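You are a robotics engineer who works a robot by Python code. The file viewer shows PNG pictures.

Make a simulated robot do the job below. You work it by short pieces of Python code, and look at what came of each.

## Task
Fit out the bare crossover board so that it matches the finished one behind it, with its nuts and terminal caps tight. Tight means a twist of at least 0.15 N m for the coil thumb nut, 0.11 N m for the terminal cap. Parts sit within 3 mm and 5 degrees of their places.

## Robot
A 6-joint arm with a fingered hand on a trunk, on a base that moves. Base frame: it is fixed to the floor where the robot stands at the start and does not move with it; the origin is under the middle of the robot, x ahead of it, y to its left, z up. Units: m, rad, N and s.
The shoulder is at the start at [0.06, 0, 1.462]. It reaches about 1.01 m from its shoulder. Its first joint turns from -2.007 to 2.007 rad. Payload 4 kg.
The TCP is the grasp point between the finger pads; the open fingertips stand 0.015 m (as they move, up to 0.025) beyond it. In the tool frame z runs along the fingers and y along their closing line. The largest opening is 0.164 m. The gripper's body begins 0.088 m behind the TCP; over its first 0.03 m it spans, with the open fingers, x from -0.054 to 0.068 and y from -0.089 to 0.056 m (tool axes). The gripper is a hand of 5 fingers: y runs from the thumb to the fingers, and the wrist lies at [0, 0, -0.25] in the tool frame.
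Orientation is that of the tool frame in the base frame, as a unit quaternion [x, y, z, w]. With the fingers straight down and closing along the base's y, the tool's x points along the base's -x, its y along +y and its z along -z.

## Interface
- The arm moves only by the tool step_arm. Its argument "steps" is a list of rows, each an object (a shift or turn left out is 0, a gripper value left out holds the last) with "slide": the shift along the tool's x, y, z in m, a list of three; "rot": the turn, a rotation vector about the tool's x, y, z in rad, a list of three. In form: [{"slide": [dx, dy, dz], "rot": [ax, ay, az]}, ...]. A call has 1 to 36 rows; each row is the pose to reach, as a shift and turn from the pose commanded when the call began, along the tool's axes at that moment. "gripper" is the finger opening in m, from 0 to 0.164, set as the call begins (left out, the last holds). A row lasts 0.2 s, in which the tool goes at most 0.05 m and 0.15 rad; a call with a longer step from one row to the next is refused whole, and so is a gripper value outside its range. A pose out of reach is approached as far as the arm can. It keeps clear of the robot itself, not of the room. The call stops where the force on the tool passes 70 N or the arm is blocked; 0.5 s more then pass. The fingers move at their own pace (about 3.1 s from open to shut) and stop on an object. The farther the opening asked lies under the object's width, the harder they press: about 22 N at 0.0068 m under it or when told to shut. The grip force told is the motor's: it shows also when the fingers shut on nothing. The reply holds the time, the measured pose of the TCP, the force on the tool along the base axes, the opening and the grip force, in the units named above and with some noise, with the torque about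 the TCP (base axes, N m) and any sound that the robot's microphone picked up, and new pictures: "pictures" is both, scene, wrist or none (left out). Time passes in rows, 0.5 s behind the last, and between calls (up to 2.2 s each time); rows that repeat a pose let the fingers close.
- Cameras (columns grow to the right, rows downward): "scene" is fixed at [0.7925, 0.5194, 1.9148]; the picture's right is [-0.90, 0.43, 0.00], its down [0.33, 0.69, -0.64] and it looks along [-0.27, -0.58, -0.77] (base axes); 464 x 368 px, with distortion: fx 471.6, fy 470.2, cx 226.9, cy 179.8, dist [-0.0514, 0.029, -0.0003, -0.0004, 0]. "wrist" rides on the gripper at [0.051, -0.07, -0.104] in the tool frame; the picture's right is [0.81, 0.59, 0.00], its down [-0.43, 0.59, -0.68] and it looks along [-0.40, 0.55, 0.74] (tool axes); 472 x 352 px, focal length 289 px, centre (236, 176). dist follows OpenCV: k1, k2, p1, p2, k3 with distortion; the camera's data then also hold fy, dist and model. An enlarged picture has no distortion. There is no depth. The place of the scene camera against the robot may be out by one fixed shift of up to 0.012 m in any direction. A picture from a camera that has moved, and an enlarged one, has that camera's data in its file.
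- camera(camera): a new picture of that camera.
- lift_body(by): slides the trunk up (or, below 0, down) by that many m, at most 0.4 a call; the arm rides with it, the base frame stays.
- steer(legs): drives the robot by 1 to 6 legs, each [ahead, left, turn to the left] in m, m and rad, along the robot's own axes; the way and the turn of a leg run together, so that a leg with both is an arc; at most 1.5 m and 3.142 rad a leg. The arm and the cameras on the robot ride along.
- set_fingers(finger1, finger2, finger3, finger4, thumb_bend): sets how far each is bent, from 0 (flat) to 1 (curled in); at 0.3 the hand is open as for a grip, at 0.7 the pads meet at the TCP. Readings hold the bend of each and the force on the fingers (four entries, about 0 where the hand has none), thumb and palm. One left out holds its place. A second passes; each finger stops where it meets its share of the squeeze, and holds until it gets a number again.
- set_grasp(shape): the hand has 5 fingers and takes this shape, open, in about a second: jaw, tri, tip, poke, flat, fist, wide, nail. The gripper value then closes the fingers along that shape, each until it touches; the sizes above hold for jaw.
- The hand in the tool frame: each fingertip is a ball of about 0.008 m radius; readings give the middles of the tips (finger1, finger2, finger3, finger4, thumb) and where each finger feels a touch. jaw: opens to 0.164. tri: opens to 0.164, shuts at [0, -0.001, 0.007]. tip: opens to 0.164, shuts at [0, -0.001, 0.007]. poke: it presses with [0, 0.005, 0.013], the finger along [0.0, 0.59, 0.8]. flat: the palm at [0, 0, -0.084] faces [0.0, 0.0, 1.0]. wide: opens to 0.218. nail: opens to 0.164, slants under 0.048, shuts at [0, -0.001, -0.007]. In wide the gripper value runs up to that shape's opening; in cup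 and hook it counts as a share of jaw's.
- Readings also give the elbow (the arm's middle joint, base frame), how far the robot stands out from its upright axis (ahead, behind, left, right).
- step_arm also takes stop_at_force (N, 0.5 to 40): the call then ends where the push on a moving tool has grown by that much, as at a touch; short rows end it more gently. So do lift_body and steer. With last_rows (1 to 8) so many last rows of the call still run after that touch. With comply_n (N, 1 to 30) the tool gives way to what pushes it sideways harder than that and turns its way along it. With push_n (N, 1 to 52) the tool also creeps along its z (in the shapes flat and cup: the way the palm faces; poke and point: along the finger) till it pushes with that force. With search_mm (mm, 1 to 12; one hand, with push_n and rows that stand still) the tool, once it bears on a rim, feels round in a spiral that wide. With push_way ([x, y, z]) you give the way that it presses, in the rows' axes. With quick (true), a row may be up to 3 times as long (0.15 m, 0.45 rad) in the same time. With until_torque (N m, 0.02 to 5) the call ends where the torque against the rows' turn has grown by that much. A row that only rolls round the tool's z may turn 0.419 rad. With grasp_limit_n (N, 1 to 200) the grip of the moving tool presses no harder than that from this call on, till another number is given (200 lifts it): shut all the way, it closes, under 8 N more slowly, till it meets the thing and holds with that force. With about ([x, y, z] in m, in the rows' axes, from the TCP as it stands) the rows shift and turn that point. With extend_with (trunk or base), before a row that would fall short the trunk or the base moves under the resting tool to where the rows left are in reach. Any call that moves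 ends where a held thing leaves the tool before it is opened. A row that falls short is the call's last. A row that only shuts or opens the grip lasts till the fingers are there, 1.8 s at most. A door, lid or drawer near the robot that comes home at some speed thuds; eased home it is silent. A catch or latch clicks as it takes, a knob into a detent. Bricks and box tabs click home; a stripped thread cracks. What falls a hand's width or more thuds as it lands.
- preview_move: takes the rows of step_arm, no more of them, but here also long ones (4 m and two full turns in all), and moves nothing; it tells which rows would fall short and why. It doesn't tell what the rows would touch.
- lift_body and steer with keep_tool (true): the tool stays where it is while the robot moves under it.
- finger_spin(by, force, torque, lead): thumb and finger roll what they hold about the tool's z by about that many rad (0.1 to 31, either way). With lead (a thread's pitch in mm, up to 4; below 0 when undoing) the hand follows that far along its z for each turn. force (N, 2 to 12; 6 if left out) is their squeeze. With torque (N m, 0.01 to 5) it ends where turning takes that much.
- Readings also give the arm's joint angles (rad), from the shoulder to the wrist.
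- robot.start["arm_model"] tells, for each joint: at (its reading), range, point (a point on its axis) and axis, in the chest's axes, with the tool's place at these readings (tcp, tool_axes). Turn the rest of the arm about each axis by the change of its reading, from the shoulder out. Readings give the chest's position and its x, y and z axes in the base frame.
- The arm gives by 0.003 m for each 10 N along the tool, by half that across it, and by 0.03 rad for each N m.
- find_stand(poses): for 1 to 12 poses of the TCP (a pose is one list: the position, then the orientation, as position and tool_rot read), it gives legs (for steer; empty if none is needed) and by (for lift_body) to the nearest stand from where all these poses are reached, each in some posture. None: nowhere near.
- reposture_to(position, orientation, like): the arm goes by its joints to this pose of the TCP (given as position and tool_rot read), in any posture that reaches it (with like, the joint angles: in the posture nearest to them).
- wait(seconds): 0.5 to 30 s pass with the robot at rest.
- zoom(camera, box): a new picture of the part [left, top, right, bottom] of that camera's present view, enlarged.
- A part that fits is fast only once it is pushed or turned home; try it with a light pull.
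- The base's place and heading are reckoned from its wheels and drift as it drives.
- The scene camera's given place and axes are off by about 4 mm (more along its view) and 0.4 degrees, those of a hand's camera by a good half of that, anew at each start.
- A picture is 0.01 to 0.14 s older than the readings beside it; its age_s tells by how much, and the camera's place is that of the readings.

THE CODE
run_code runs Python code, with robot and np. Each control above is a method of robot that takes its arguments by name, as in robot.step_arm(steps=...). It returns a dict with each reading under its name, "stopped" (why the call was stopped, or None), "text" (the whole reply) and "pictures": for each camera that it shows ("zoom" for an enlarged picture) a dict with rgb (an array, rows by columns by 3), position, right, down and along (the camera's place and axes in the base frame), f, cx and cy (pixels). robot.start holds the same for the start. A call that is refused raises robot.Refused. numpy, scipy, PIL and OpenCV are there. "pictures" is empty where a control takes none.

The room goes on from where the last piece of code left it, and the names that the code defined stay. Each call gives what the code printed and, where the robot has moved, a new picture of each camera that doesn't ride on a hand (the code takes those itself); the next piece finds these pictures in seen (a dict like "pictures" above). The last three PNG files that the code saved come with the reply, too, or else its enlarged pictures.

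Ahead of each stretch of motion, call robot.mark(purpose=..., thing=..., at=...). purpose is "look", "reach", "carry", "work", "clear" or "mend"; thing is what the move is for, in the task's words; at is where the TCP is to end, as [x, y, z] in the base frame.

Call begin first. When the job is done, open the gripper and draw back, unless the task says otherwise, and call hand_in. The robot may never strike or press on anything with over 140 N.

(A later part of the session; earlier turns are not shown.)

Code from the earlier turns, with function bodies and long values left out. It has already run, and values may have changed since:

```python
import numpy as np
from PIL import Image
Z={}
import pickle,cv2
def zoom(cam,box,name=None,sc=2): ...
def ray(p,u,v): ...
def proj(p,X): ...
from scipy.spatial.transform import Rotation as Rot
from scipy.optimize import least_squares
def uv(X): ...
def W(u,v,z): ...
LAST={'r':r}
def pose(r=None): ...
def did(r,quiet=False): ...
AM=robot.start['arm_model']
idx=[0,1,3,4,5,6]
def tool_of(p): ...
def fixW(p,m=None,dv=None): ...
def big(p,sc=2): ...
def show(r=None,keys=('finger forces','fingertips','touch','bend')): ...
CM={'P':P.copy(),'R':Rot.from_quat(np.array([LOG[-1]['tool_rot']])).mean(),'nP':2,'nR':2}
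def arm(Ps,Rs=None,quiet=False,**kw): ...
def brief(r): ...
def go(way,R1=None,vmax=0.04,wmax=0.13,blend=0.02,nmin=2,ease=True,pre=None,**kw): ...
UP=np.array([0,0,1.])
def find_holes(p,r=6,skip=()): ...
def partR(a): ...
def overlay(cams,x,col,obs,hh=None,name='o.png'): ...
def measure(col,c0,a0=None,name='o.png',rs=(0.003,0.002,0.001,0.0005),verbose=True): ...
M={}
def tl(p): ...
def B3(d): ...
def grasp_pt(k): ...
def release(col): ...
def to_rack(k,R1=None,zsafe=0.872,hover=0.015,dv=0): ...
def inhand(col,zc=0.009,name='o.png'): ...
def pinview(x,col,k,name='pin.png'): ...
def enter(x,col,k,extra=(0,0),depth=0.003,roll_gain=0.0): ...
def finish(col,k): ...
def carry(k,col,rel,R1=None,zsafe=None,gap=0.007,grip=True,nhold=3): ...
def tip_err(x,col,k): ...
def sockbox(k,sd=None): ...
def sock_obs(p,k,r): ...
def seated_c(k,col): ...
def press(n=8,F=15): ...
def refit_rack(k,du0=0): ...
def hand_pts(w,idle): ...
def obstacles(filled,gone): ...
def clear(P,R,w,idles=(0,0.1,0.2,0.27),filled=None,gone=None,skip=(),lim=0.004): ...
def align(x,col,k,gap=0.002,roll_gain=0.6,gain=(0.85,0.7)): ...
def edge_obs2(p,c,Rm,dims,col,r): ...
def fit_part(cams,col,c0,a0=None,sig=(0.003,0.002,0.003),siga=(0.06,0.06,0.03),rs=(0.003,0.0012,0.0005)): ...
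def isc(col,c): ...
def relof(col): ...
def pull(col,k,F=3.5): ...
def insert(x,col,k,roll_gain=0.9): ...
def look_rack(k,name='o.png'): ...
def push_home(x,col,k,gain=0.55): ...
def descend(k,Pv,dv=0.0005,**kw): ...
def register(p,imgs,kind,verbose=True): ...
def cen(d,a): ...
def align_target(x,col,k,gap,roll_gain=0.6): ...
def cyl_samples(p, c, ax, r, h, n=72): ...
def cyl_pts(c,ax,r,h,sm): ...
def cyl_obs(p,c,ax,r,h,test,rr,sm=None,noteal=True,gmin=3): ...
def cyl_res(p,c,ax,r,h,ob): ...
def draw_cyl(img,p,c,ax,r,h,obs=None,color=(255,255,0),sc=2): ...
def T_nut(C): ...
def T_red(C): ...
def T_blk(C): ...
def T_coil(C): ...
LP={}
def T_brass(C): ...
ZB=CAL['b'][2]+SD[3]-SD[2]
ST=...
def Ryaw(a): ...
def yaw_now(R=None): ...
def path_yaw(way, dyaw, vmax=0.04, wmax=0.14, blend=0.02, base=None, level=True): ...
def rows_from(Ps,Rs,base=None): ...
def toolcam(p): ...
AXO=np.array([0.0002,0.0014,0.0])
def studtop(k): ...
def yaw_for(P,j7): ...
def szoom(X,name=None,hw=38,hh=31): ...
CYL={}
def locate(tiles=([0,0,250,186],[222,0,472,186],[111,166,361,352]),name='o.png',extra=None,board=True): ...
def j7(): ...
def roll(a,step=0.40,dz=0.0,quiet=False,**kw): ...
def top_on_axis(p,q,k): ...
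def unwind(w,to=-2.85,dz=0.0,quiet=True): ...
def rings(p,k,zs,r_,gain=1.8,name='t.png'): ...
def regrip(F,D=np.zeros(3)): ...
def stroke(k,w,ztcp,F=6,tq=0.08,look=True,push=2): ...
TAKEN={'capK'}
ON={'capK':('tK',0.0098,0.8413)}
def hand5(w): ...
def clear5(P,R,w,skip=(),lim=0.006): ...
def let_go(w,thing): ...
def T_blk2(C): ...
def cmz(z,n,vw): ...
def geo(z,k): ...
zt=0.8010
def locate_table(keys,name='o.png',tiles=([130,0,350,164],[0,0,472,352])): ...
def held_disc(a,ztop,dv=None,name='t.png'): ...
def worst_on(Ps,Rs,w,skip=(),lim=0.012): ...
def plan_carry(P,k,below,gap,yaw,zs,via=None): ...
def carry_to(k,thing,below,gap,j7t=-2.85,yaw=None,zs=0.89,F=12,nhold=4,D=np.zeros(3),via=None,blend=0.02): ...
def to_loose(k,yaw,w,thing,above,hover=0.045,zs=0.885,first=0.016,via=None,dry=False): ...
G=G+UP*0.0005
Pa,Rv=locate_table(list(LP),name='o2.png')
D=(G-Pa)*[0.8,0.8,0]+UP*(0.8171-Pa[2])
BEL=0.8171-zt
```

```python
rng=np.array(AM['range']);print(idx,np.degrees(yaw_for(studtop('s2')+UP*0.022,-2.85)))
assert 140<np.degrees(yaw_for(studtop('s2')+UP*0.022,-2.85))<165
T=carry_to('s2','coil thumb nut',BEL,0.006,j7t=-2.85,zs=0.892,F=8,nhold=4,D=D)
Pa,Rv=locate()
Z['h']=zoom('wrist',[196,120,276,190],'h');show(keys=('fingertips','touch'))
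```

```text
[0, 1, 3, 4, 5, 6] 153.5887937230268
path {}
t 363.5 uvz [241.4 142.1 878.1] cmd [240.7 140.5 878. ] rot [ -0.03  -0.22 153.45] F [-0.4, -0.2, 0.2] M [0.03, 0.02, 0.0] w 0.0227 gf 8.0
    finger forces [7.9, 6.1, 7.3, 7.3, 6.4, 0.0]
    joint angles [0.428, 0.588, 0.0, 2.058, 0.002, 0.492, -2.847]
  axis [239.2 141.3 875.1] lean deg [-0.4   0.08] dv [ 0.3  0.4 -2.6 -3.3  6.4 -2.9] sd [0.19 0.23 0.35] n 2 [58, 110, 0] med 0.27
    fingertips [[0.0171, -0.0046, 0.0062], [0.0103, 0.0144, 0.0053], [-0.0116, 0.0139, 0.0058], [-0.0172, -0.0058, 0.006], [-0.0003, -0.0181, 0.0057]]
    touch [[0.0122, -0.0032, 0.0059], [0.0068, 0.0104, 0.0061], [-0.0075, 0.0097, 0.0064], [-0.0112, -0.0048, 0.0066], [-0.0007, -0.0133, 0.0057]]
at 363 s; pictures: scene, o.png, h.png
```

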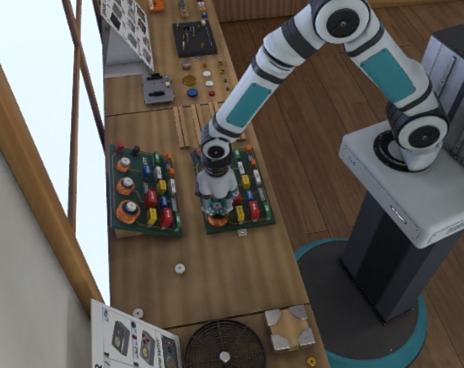

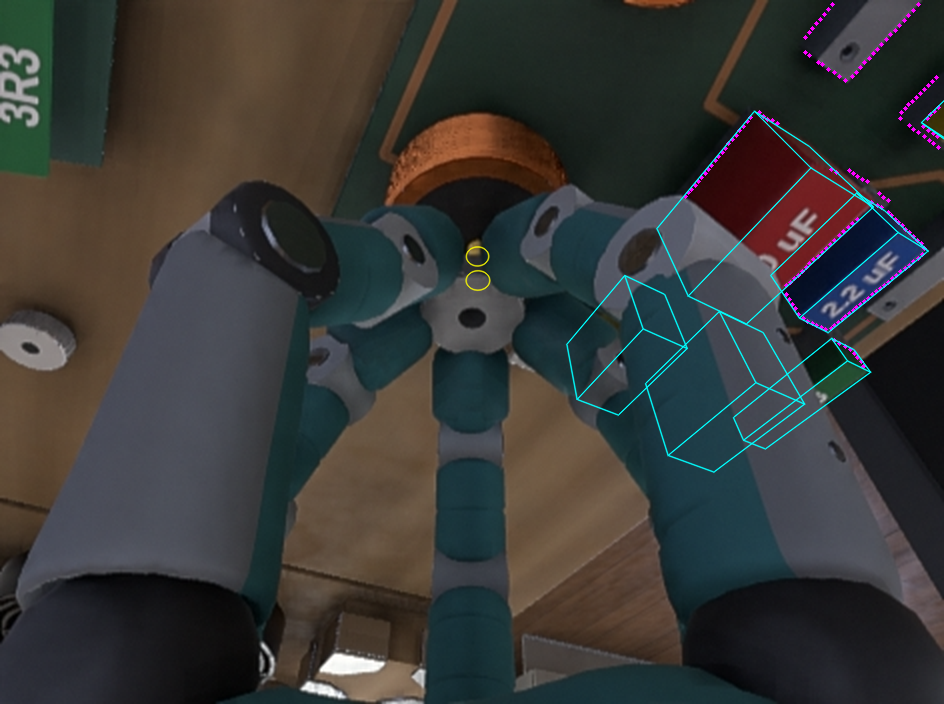

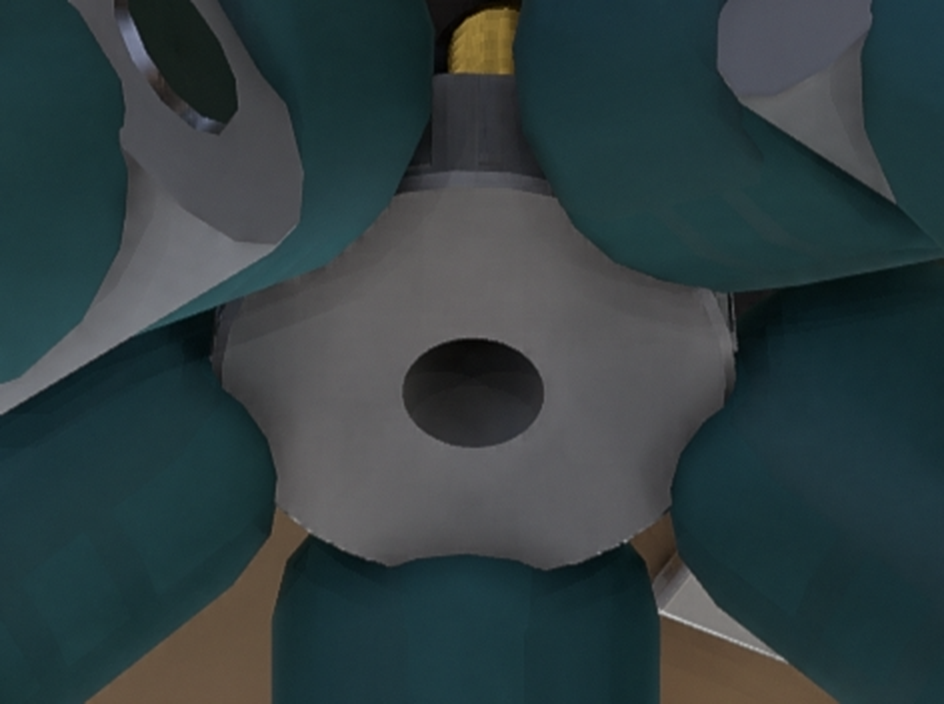

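```python
def coil_lm(k,s,du=0,dv_=0): return (W(ST[s][0]+du,ST[s][1]+dv_,ZB+LP[k]['z0']),LP[k]['r'],LP[k]['hs'],T_coil,False)
Pa,Rv=locate(extra={'cL':coil_lm('coilL','s2',0.0005),'cM':coil_lm('coilM','s1')})
def nut_hole(a,ztop,dv=None):
    p=fixW(a,None,M['dv'] if dv is None else dv);f=cv2.GaussianBlur(a['rgb'].astype(np.float32).mean(2),(0,0),0.8)
    from scipy.ndimage import map_coordinates
    Pv,Rv=tool_of(p);Pa=Pv+Rv@AXO;c0=proj(p,np.r_[Pa[:2],ztop]);R0=0.003*a['f']/np.dot(np.r_[Pa[:2],ztop]-p['position'],p['along'])
    for it in range(2):
        pts=[]
        for th in np.linspace(0,2*np.pi,72,endpoint=False):
            rr=np.arange(0.3*R0,1.7*R0,0.25);x=c0[0]+rr*np.cos(th);y=c0[1]+rr*np.sin(th)
            v=map_coordinates(f,[y,x],order=1);j=np.argmax(np.gradient(v));pts.append((x[j],y[j]))
        pts=np.array(pts);c0=pts.mean(0)
    rays=[ray(p,*q) for q in pts];o=rays[0][0];dd=np.array([d for _,d in rays]);X=o+dd*((ztop-o[2])/dd[:,2])[:,None]
    s=least_squares(lambda x:np.linalg.norm(X[:,:2]-x[:2],axis=1)-x[2],np.r_[X[:,:2].mean(0),0.003],loss='cauchy',f_scale=1e-4,x_scale=1e-3)
    c=np.r_[s.x[:2],ztop];print('  hole',(uv(c)*1000).round(2),'r',round(s.x[2]*1000,2),'off axis',((uv(c)-uv(Pa))*1000).round(2));return c
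for dz in(0.003,0.004,0.005): c=nut_hole(Z['h'],Pa[2]-dz)
a=zoom('wrist',[176,45,300,150]);p=fixW(a,None,M['dv']);img=big(p)
for zz_,r_ in((ZB+0.03,0.023),(ZB+0.03,0.003),(ZB+0.03,0.0272)):
    th=np.linspace(0,2*np.pi,90);Q=proj(p,W(*ST['s2'][:2],zz_)+r_*np.c_[np.cos(th),np.sin(th),0*th])*2
    cv2.polylines(img,[(Q*16).astype(np.int32)],False,(140,140,0),1,cv2.LINE_AA,4)
Image.fromarray(np.clip(img*1.6,0,255).astype(np.uint8)).save('t.png')
```

```text
axis [239.6 141.5 876. ] lean deg [-0.57  0.3 ] dv [ 0.6  0.8 -1.7 -7.1  3.4 -0.3] sd [0.15 0.26 0.31] n 2 [63, 111, 33] med 0.49
  hole [240.1 142.2 873. ] r 3.35 off axis [ 0.5  0.7 -3. ]
  hole [240.8 141.8 872. ] r 3.38 off axis [ 1.2  0.3 -4. ]
  hole [241.5 141.5 871. ] r 3.42 off axis [ 1.9  0.  -5. ]
at 363 s; pictures: o.png, t.png
```

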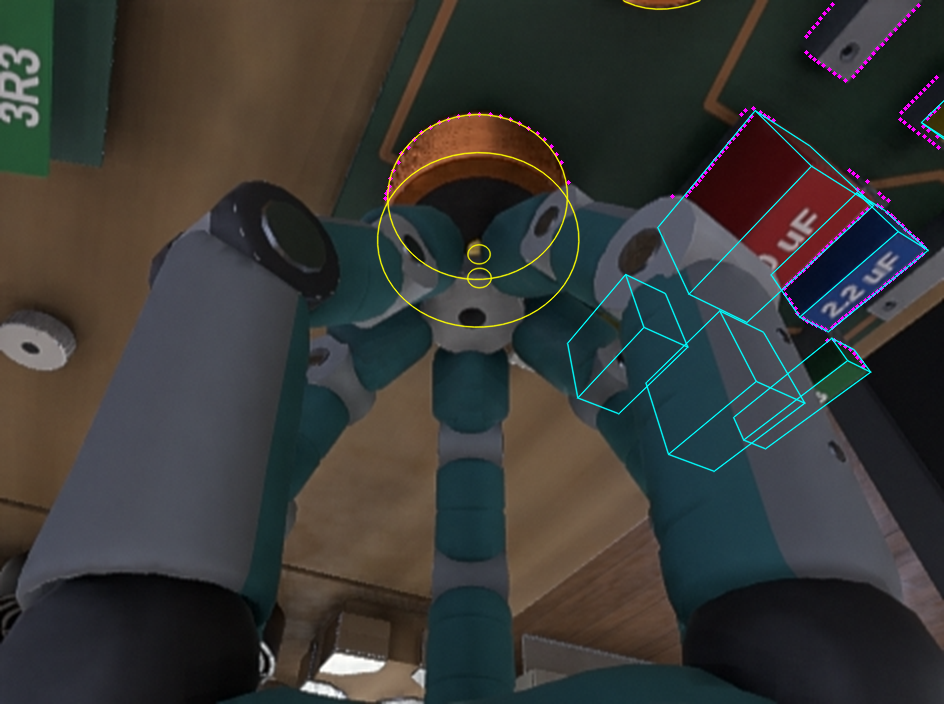

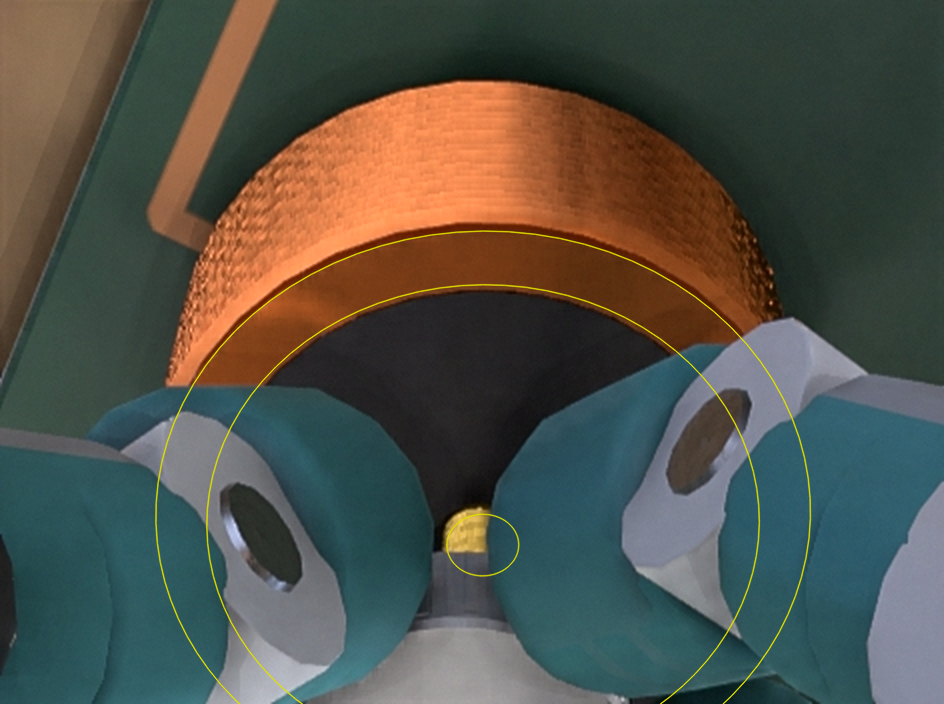

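```python
D=B3([-0.0002,-0.0018,0]);P=CM['P'].copy()
r=arm([P+D-UP*z for z in (0.001,0.003,0.005,0.007,0.009,0.011,0.013,0.015)],stop_at_force=3.5);show(keys=('finger forces',))
EXL={'cL':coil_lm('coilL','s2',0.0005),'cM':coil_lm('coilM','s1')}
Pa,Rv=locate(extra=EXL)
Z['h']=zoom('wrist',[196,110,276,180],'h');c=nut_hole(Z['h'],Pa[2]-0.0035)
print('nut bottom over coil',(Pa[2]-0.0155-ZB-0.03)*1000)
```

```text
t 365.4 uvz [239.9 139.3 863.1] cmd [240.3 138.9 863. ] rot [ -0.03  -0.22 153.45] F [0.9, 2.0, 0.7] M [0.02, -0.03, 0.0] w 0.0227 gf 8.5
    finger forces [7.5, 5.8, 7.9, 7.6, 6.3, 0.1]
  axis [240.3 138.8 862.4] lean deg [-1.45  0.83] dv [ -1.4   0.2  -2.  -26.6  -1.2   2.8] sd [0.17 0.24 0.26] n 1 [31, 94, 34] med 0.48
  hole [241.3 139.3 858.9] r 3.35 off axis [ 1.   0.5 -3.5]
nut bottom over coil 4.574240727002104
at 365 s; pictures: scene, o.png, h.png
```

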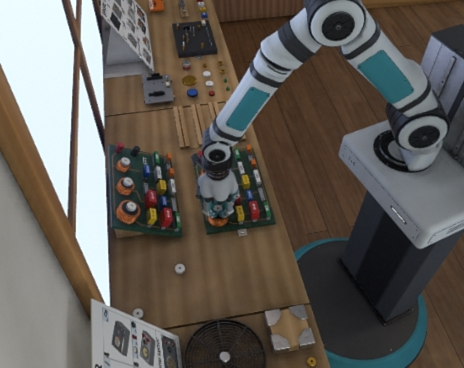

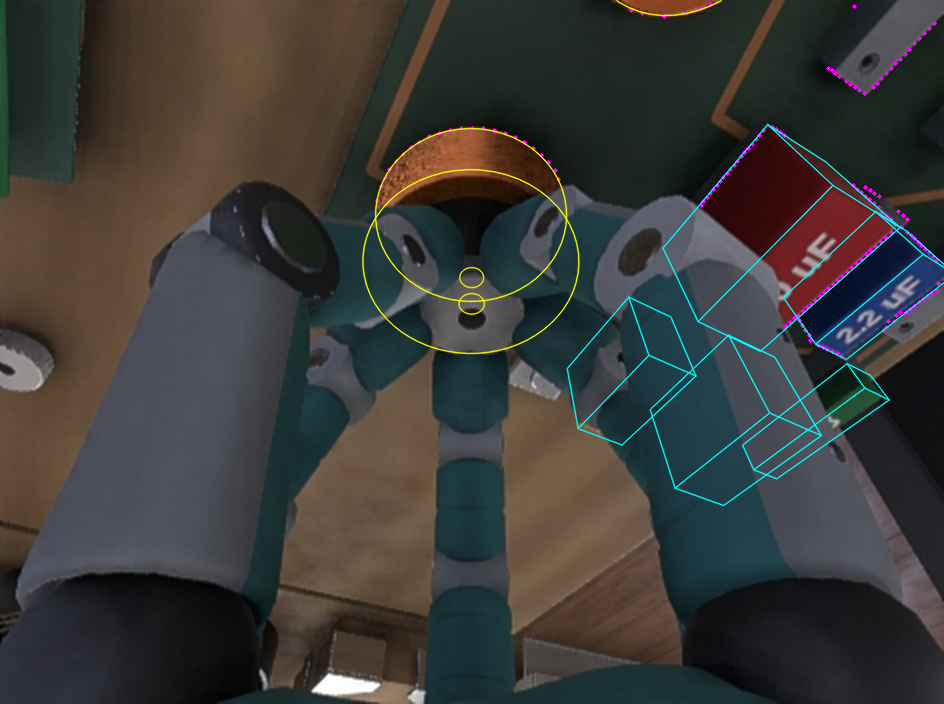

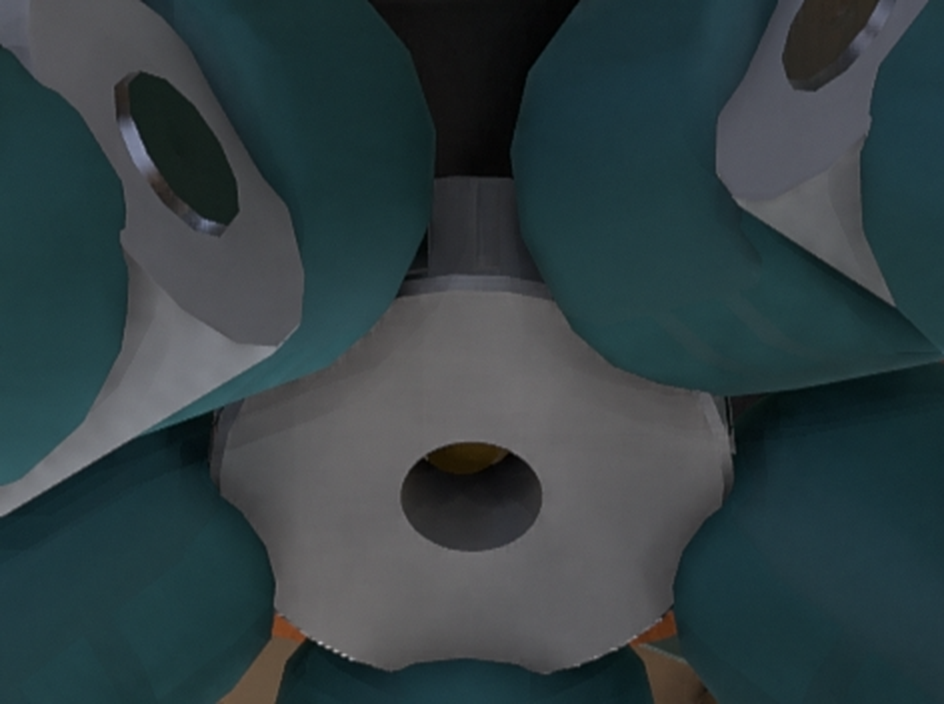

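```python
robot.mark(purpose='work',thing='coil thumb nut',at=list(W(ST['s2'][0],ST['s2'][1],ZB+0.03+0.017)))
r=roll(2.85-j7(),step=0.3,until_torque=0.08,push_n=2);show(keys=('finger forces','fingertips'))
Pa,Rv=locate(extra=EXL)
Z['h']=zoom('wrist',[196,110,276,180],'h');c=nut_hole(Z['h'],Pa[2]-0.0035)
```

```text
t 370.0 uvz [240.5 139.5 859.2] cmd [240.3 138.9 858.2] rot [   0.49   -0.06 -173.18] F [2.9, 4.0, 2.5] M [0.02, -0.02, 0.03] w 0.0221 gf 8.5
    turned 5.69 j7 2.843
    finger forces [7.1, 4.8, 8.4, 8.1, 6.7, 0.0]
    fingertips [[0.0171, -0.0046, 0.0062], [0.0094, 0.0138, 0.0063], [-0.0116, 0.0126, 0.0069], [-0.0172, -0.0058, 0.006], [-0.0003, -0.0181, 0.0057]]
  axis [239.3 139.6 858.9] lean deg [ 0.07 -0.03] dv [-1.2 -1.9  0.  -3.8  3.8  4.6] sd [0.11 0.11 0.21] n 1 [72, 94, 80] med 0.27
  hole [240.7 139.9 855.4] r 3.38 off axis [ 1.4  0.3 -3.5]
at 370 s; pictures: scene, o.png, h.png
```

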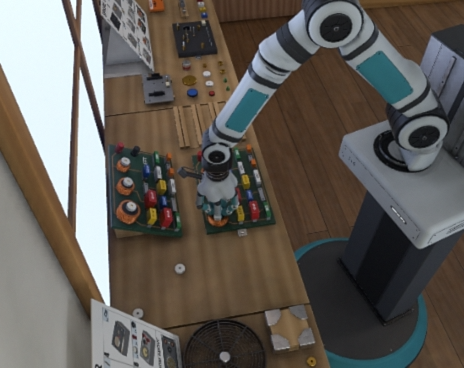

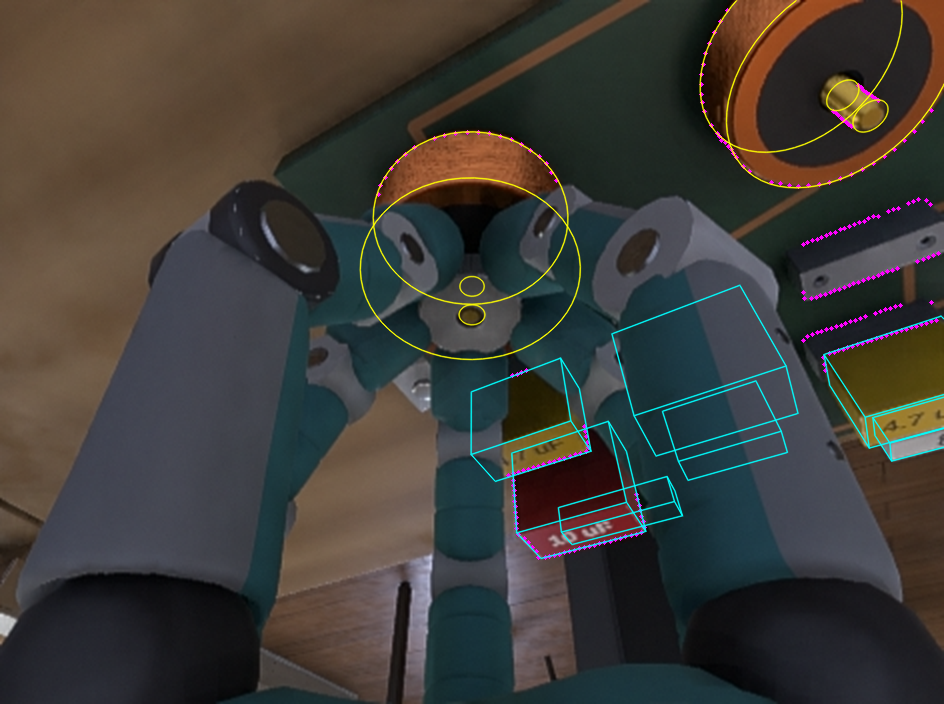

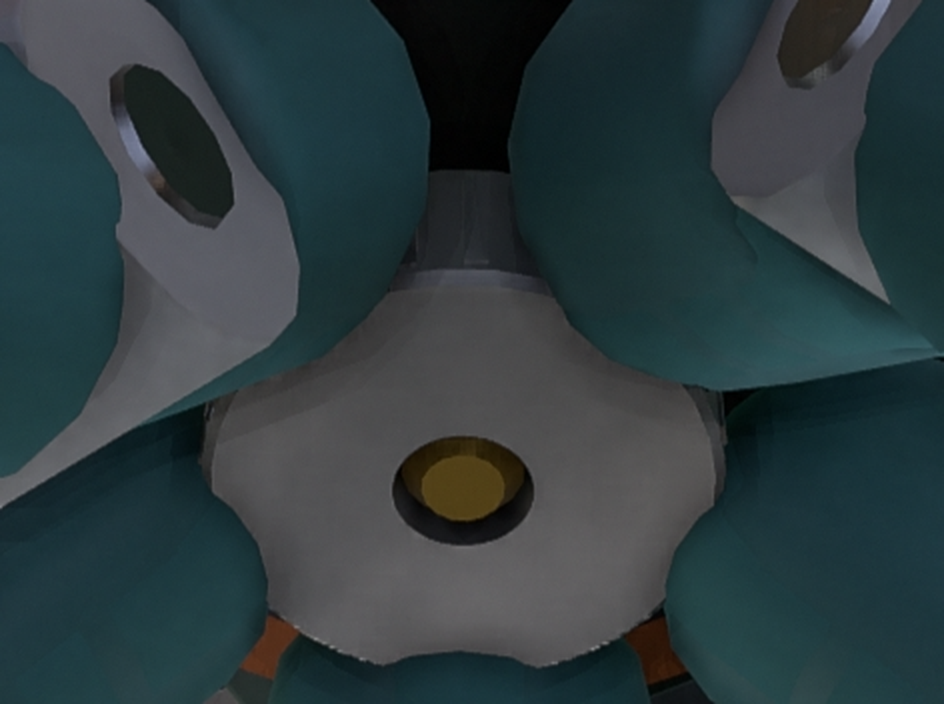

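```python
def nstroke(k,ztcp,F=7,tq=0.1,w=0.032,ex=None,step=0.3):
    Fv=np.array(LAST['r']['ft_force']);Dl=np.r_[Fv[:2]*0.00022,0]*(np.linalg.norm(Fv[:2])>2)
    Dv=Dl+UP*(ztcp-ZTRUE[0]);j0=j7();a=-2.85-j0;n=int(np.ceil(abs(a)/0.41));dt=[float(x) for x in CM['R'].inv().apply(Dv)]
    rows=[{'slide':dt}]*3+[{'slide':dt,'rot':[0,0,float(a*(i+1)/n)]} for i in range(n)]
    r=robot.step_arm(steps=rows,gripper=w);did(r,True);CM['P']=CM['P']+Dv;CM['R']=CM['R']*Rot.from_rotvec([0,0,a]);brief(r)
    Pa,Rv=locate(extra=ex);Z['h']=zoom('wrist',[196,110,276,180],'h');M['pl']=fixW(Z['h'],None,M['dv'])
    zest=0.5*Pa[2]+0.25*pose(r)[0][2]+0.25*ztcp
    regrip(F,(studtop(k)-Pa)*[1,1,0]*0.5+UP*(ztcp-zest))
    print('   gripped F',LAST['r']['ft_force'],LAST['r']['finger forces'])
    r=roll(2.85-j7(),step=step,dz=0.0007,until_torque=tq);ZTRUE[0]=ztcp-0.0007*(j7()+2.85)/5.7;show(keys=('finger forces',));return r
ZTRUE=[0.8589-2.5*0.0004]
r=nstroke('s2',0.8600,ex=EXL)
```

```text
t 374.0 uvz [241.8 139.1 858.9] cmd [241.3 139.2 860.2] rot [  0.12   0.1  153.34] F [-0.3, -0.1, 0.4] M [0.0, 0.02, 0.0] w 0.0311 gf 0.1
  axis [240.4 138.8 859.6] lean deg [-1.48  0.53] dv [ -0.9  -1.   -1.3 -23.7  -1.2   1. ] sd [0.15 0.21 0.22] n 2 [38, 87, 48] med 0.55
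   gripped F [0.0, 0.1, -0.1] [5.0, 4.5, 5.8, 4.9, 4.3, 0.0]
t 379.7 uvz [240.3 140.1 860.6] cmd [241.3 139.7 859.7] rot [   0.59   -0.2  -172.53] F [2.4, 1.4, -0.7] M [0.08, -0.01, 0.03] w 0.0202 gf 6.9
    turned 5.67 j7 2.834
    finger forces [6.9, 5.0, 8.0, 7.5, 6.1, 0.0]
at 380 s; pictures: scene, o.png, h.png
```

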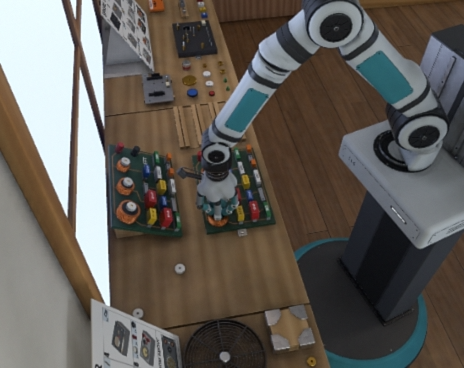

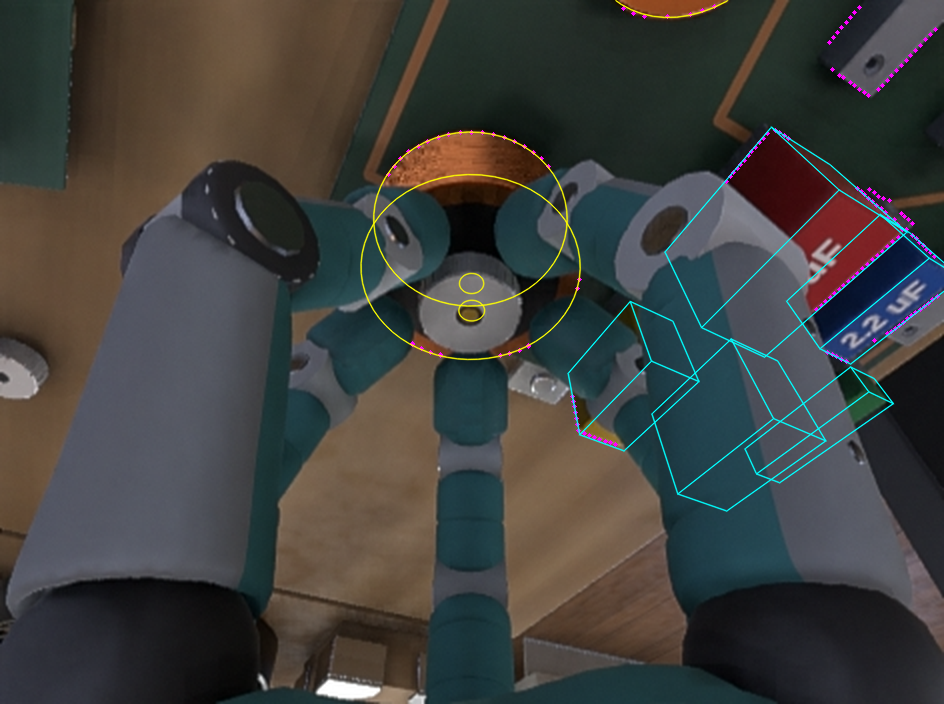

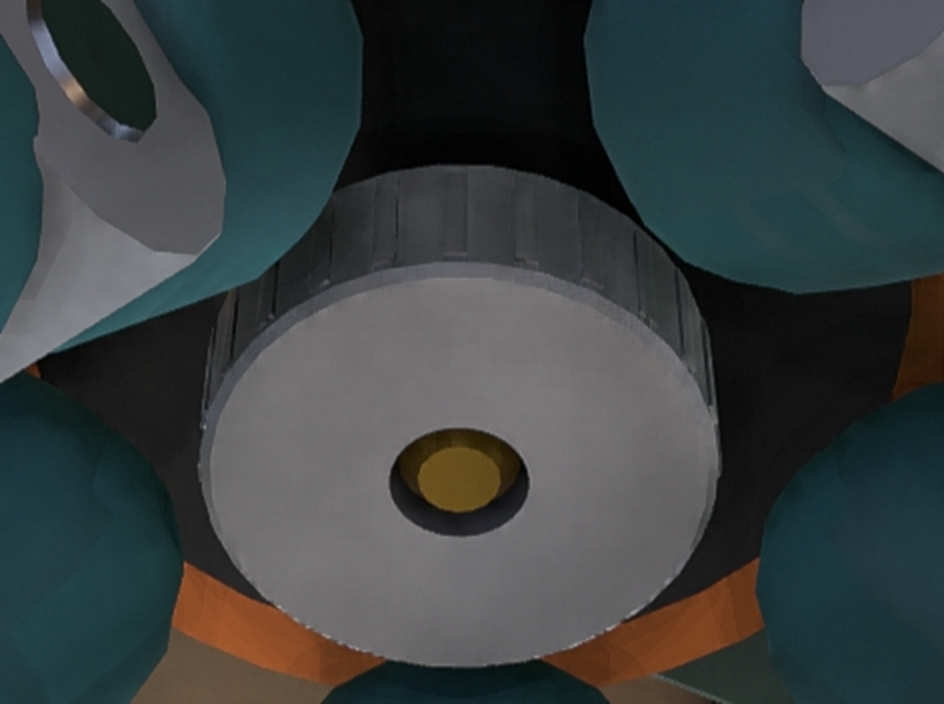

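```python
r=nstroke('s2',0.8595,F=9,tq=0.1,ex=EXL)
```

```text
t 384.5 uvz [241.  141.1 861.3] cmd [241.7 140.1 859.9] rot [  0.47   0.16 153.49] F [-0.3, 1.1, 0.3] M [0.02, 0.0, -0.02] w 0.0315 gf 0.1
  axis [239.9 140.2 860.6] lean deg [-0.99  0.1 ] dv [ -0.2  -1.7  -1.6 -11.5   2.6  -1.4] sd [0.14 0.16 0.19] n 2 [58, 83, 43] med 0.46
   gripped F [0.8, -1.0, -0.1] [7.0, 8.7, 7.6, 8.4, 9.2, 0.0]
t 390.3 uvz [241.1 140.4 859.6] cmd [241.7 139.8 858.6] rot [  -0.17   -0.35 -172.45] F [0.0, -2.0, 0.2] M [0.0, 0.02, 0.0] w 0.0193 gf 8.9
    turned 5.68 j7 2.85
    finger forces [8.5, 9.6, 7.9, 8.2, 9.1, 0.1]
at 390 s; pictures: scene, o.png, h.png
```

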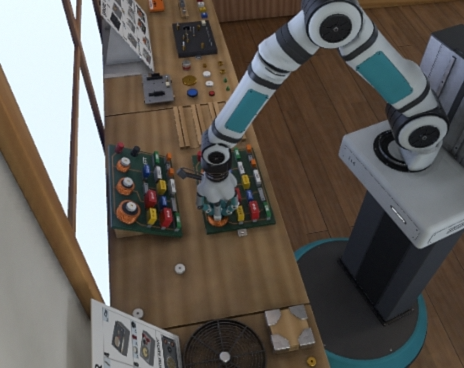

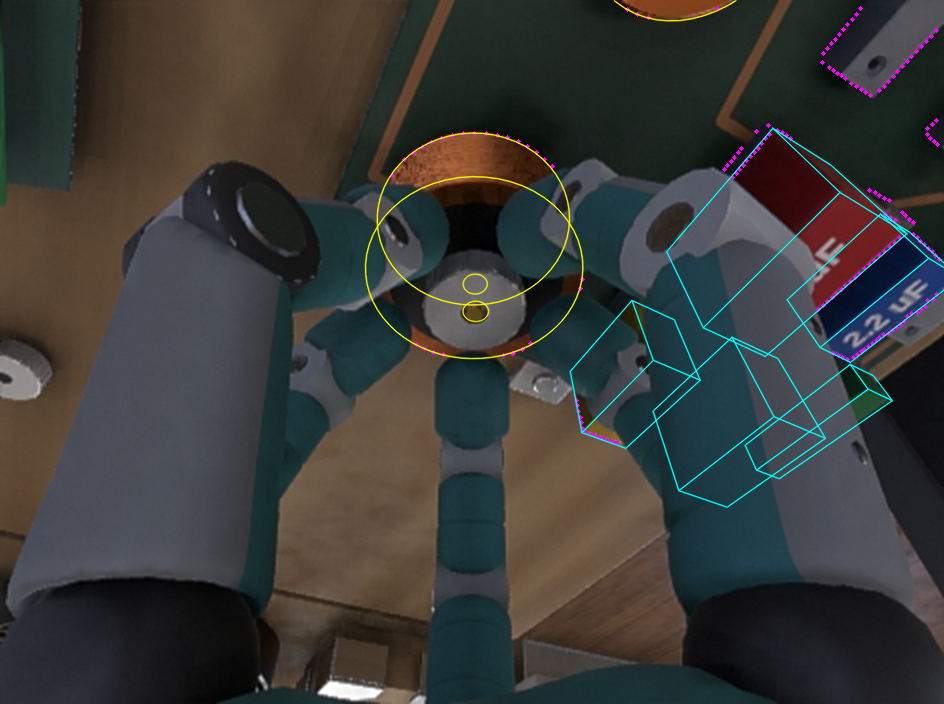

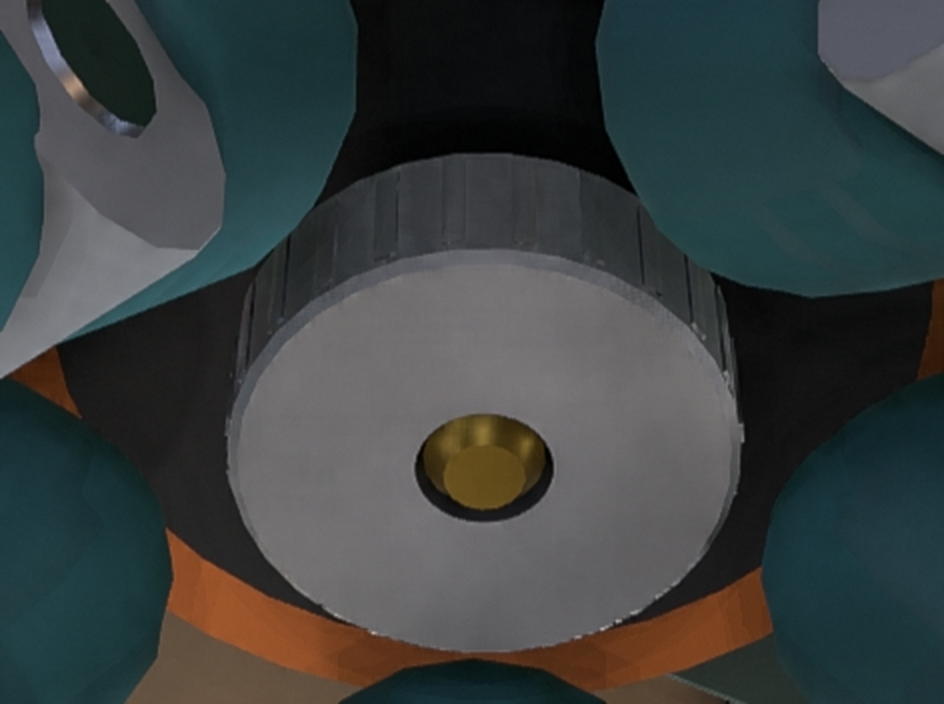

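```python
r=nstroke('s2',0.8590,F=10,tq=0.15,ex=EXL,step=0.18)
```

```text
t 395.1 uvz [241.3 138.2 859.7] cmd [241.7 139.8 858.8] rot [ -0.32   0.15 154.62] F [-0.2, -0.1, -0.6] M [-0.03, 0.01, 0.02] w 0.0325 gf 0.0
  axis [240.7 139.  858.4] lean deg [-0.36  0.02] dv [  1.   -1.   -1.2  -8.1   1.9 -13.6] sd [0.12 0.22 0.21] n 2 [47, 82, 46] med 0.52
   gripped F [-2.5, 0.6, 0.2] [9.8, 9.7, 10.2, 8.3, 9.1, 0.0]
t 402.5 uvz [241.6 138.  859. ] cmd [241.4 140.3 858.3] rot [  -0.05   -0.37 -104.14] F [-0.1, -1.8, 0.0] M [0.0, 0.03, 0.2] w 0.0193 gf 9.7
    stopped in row 26: the torque grew by the amount asked; the commanded pose is now the measured one
    turned 4.53 j7 1.662
    finger forces [8.9, 9.3, 11.1, 10.1, 9.8, 0.0]
at 403 s; pictures: scene, o.png, h.png
```

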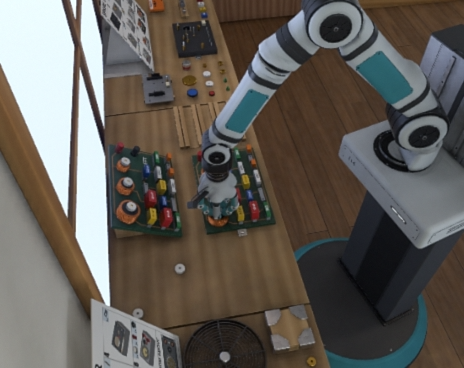

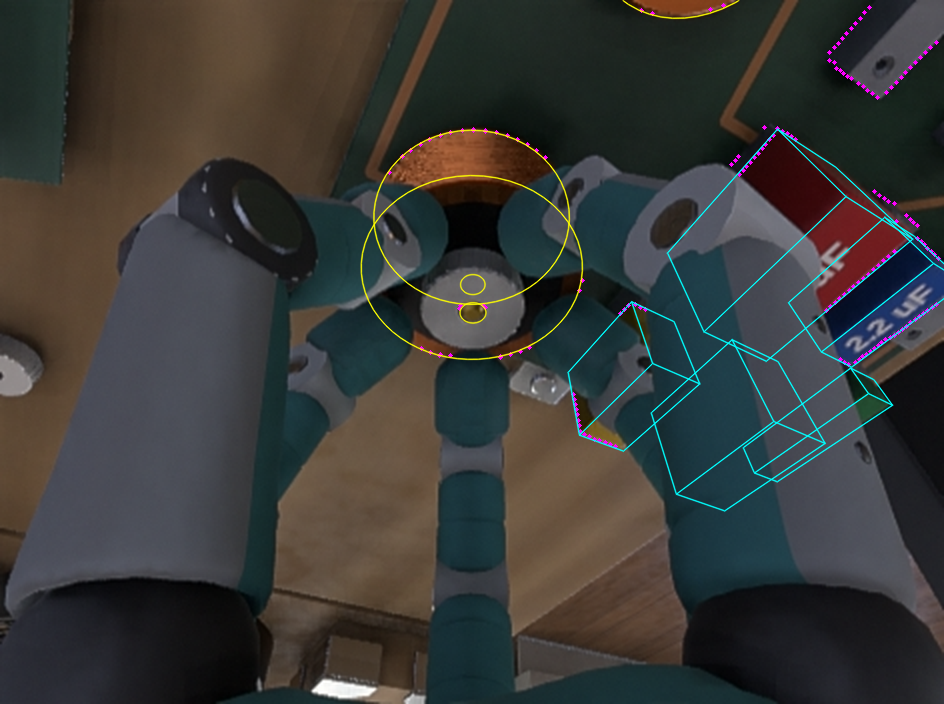

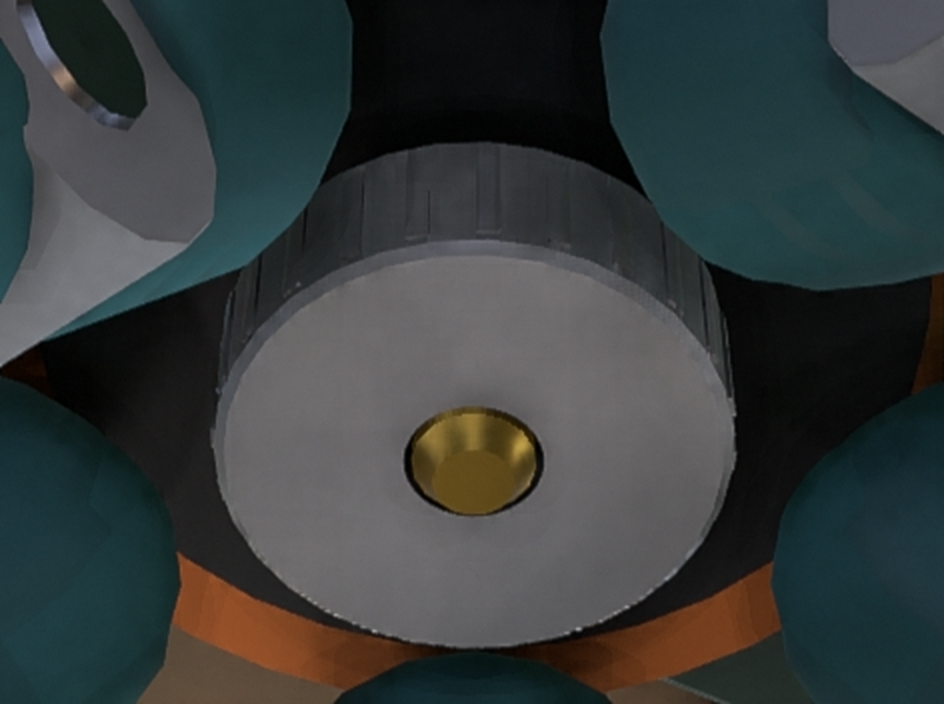

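```python
r=roll(0.12,step=0.06);show(keys=('finger forces','touch'))
Pa,Rv=locate(extra=EXL);Z['h']=zoom('wrist',[196,110,276,180],'h')
```

```text
t 403.4 uvz [241.3 137.6 859.1] cmd [241.4 140.3 858.3] rot [  -0.32   -0.25 -110.96] F [-1.1, 0.1, 0.6] M [0.0, 0.0, 0.26] w 0.0193 gf 10.1
    turned 0.12 j7 1.785
    finger forces [10.0, 7.4, 10.1, 9.6, 11.1, 0.1]
    touch [[0.012, -0.004, 0.006], [0.0052, 0.0107, 0.0059], [-0.007, 0.0092, 0.0073], [-0.011, -0.0057, 0.0054], [0.0002, -0.0126, 0.0069]]
  axis [239.3 140.1 858.3] lean deg [-0.19 -0.06] dv [ 1.1 -1.5 -1.4 -2.6  0.5 -0.4] sd [0.12 0.1  0.24] n 1 [24, 165, 41] med 0.36
at 403 s; pictures: scene, o.png, h.png
```

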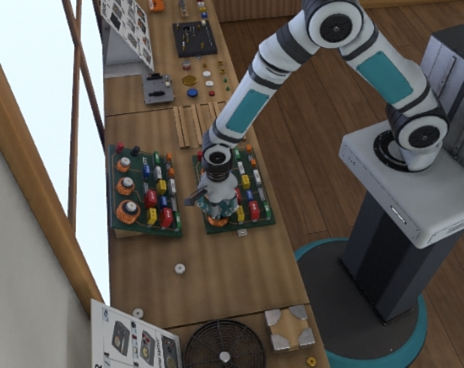

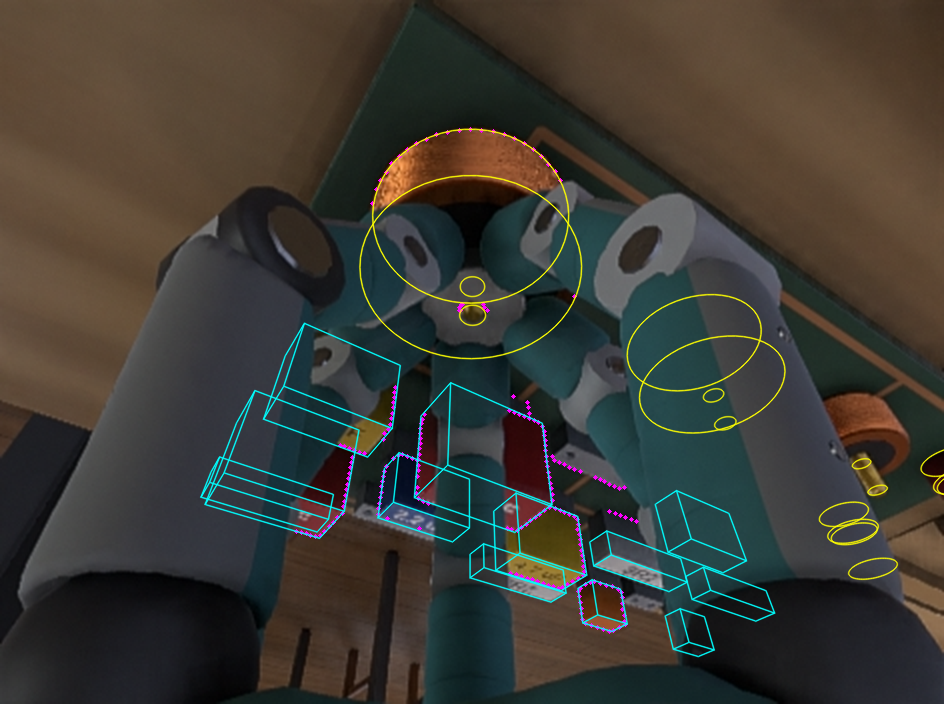

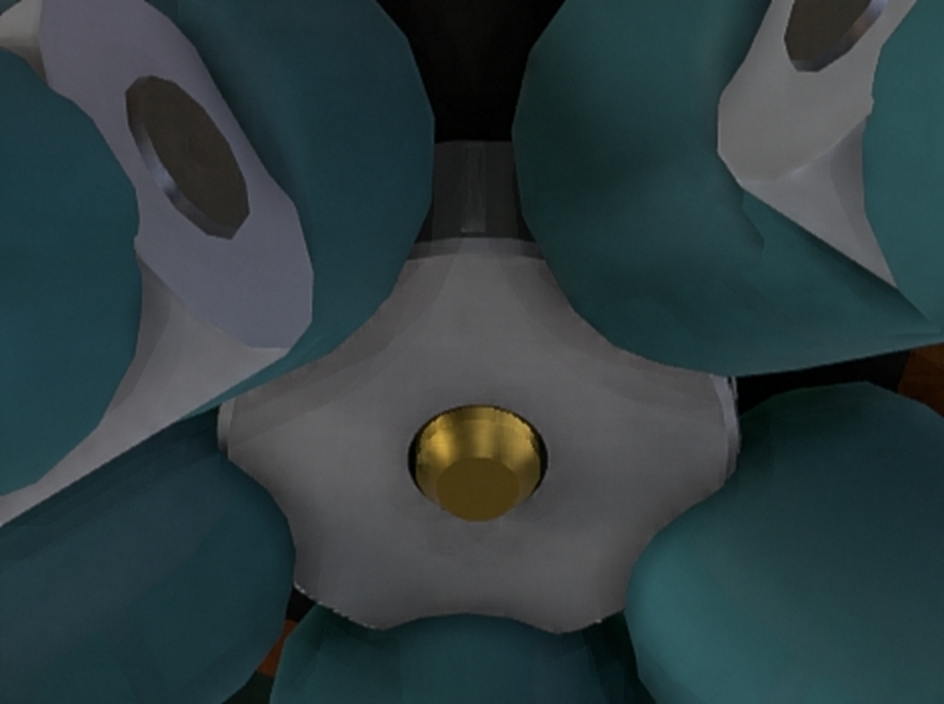

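```python
ON['nutB']=('s2',0.0125,ZB+0.042);CYL.pop('s2');CYL.update(EXL);CYL['cS']=coil_lm('coilS','s0',0.0004,0.0004)
let_go(0.034,'coil thumb nut')
G=to_loose('nutA',np.radians(25),0.034,'coil thumb nut',0.004,hover=0.035,zs=0.892)
Pa,Rv=locate_table(list(LP));print((uv(G)*1000).round(1));show(keys=('joint angles','fingertips'))
```

```text
t 404.8 uvz [241.7 137.4 859.2] cmd [241.5 139.6 858.6] rot [  -0.32   -0.25 -111.43] F [-0.21, -0.13, 0.01] M [0.02, -0.01, 0.0] w 0.0341 gf 0.1
path {}
t 409.2 uvz [381.5 265.9 852.2] cmd [380.2 266.9 852. ] rot [ 0.14 -0.18 25.55] F [-0.3, -0.7, -0.3] M [0.01, 0.01, 0.0] w 0.0347 gf 0.0
  axis [380.9 266.4 852.1] lean deg [-0.43 -0.27] dv [ 1.3 -2.2 -0.3 -0.1 -0.1  0. ] sd [0.28 0.18 0.5 ] n 0 [0, 0, 82] med 0.12
[379.7 267.2 817. ]
    joint angles [0.147, 0.86, 0.0, 1.604, -0.003, 0.675, -0.328]
    fingertips [[0.0242, -0.008, 0.0055], [0.0147, 0.0214, 0.0075], [-0.0147, 0.0201, 0.0063], [-0.0239, -0.0078, 0.0049], [-0.0005, -0.0249, 0.0064]]
at 409 s; pictures: scene, o.png
```

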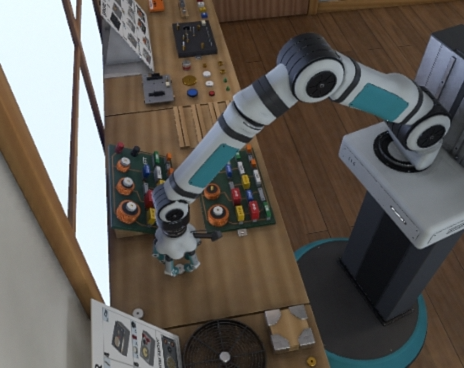

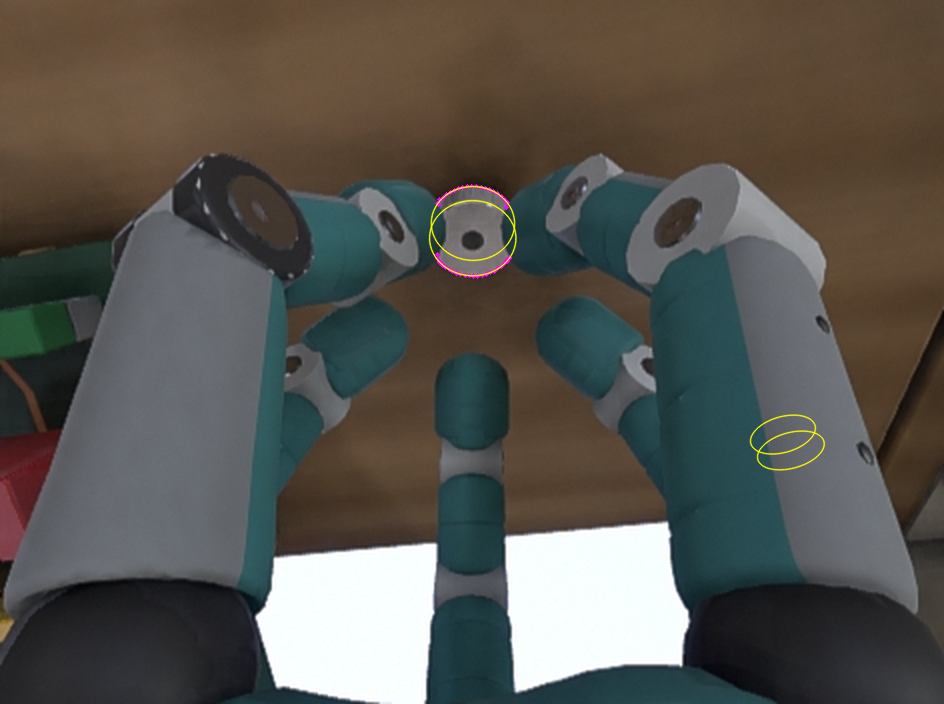

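```python
G[2]=0.8174
D=G-Pa;go([CM['P']+D*[1,1,0.4],CM['P']+D],None,vmax=0.015,blend=0.01)
Pa,Rv=locate_table(list(LP),name='o2.png');show(keys=('finger forces',))
assert np.linalg.norm(G-Pa)<0.003
D=(G-Pa)*[0.6,0.6,0]+UP*(0.8171-Pa[2])*0.7;BEL=Pa[2]+D[2]-zt;TAKEN.add('nutA')
T=carry_to('s1','coil thumb nut',BEL,0.005,j7t=-2.85,zs=0.892,F=8,nhold=4,D=D,via=W(0.33,0.16,0.892))
Pa,Rv=locate()
Z['h']=zoom('wrist',[196,110,276,180],'h');c=nut_hole(Z['h'],Pa[2]-0.003);print(BEL,(uv(T)*1000).round(1))
```

```text
t 410.3 uvz [380.5 266.3 816.6] cmd [379.4 267.4 817.2] rot [ 0.07 -0.09 25.32] F [0.2, 0.1, 0.5] M [0.01, 0.0, -0.03] w 0.0347 gf 0.0
  axis [379.4 267.8 817.7] lean deg [-0.32 -0.32] dv [ 1.7 -2.2 -0.1 -0.1 -0.  -0. ] sd [0.28 0.14 0.43] n 0 [0, 0, 84] med 0.17
    finger forces [0.0, 0.1, 0.0, 0.1, 0.0, 0.0]
path {}
t 415.5 uvz [150.1 143.1 873.1] cmd [150.3 142.3 871.6] rot [  0.66   0.13 143.1 ] F [-0.3, -0.4, -0.3] M [-0.03, 0.02, 0.01] w 0.0177 gf 8.2
    finger forces [8.1, 9.2, 9.3, 6.5, 9.7, 0.0]
    joint angles [0.609, 0.642, 0.0, 1.974, -0.012, 0.525, -2.836]
  axis [149.1 141.7 871.7] lean deg [-0.38 -0.2 ] dv [-0.6 -1.  -0.4  2.1  3.  -3.3] sd [0.12 0.13 0.23] n 0 [81, 195, 30] med 0.37
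  hole [147.1 142.7 868.7] r 3.28 off axis [-2.  1. -3.]
0.016272808282177254 [150.1 142.  849.9]
at 416 s; pictures: scene, o2.png, o.png, h.png
```

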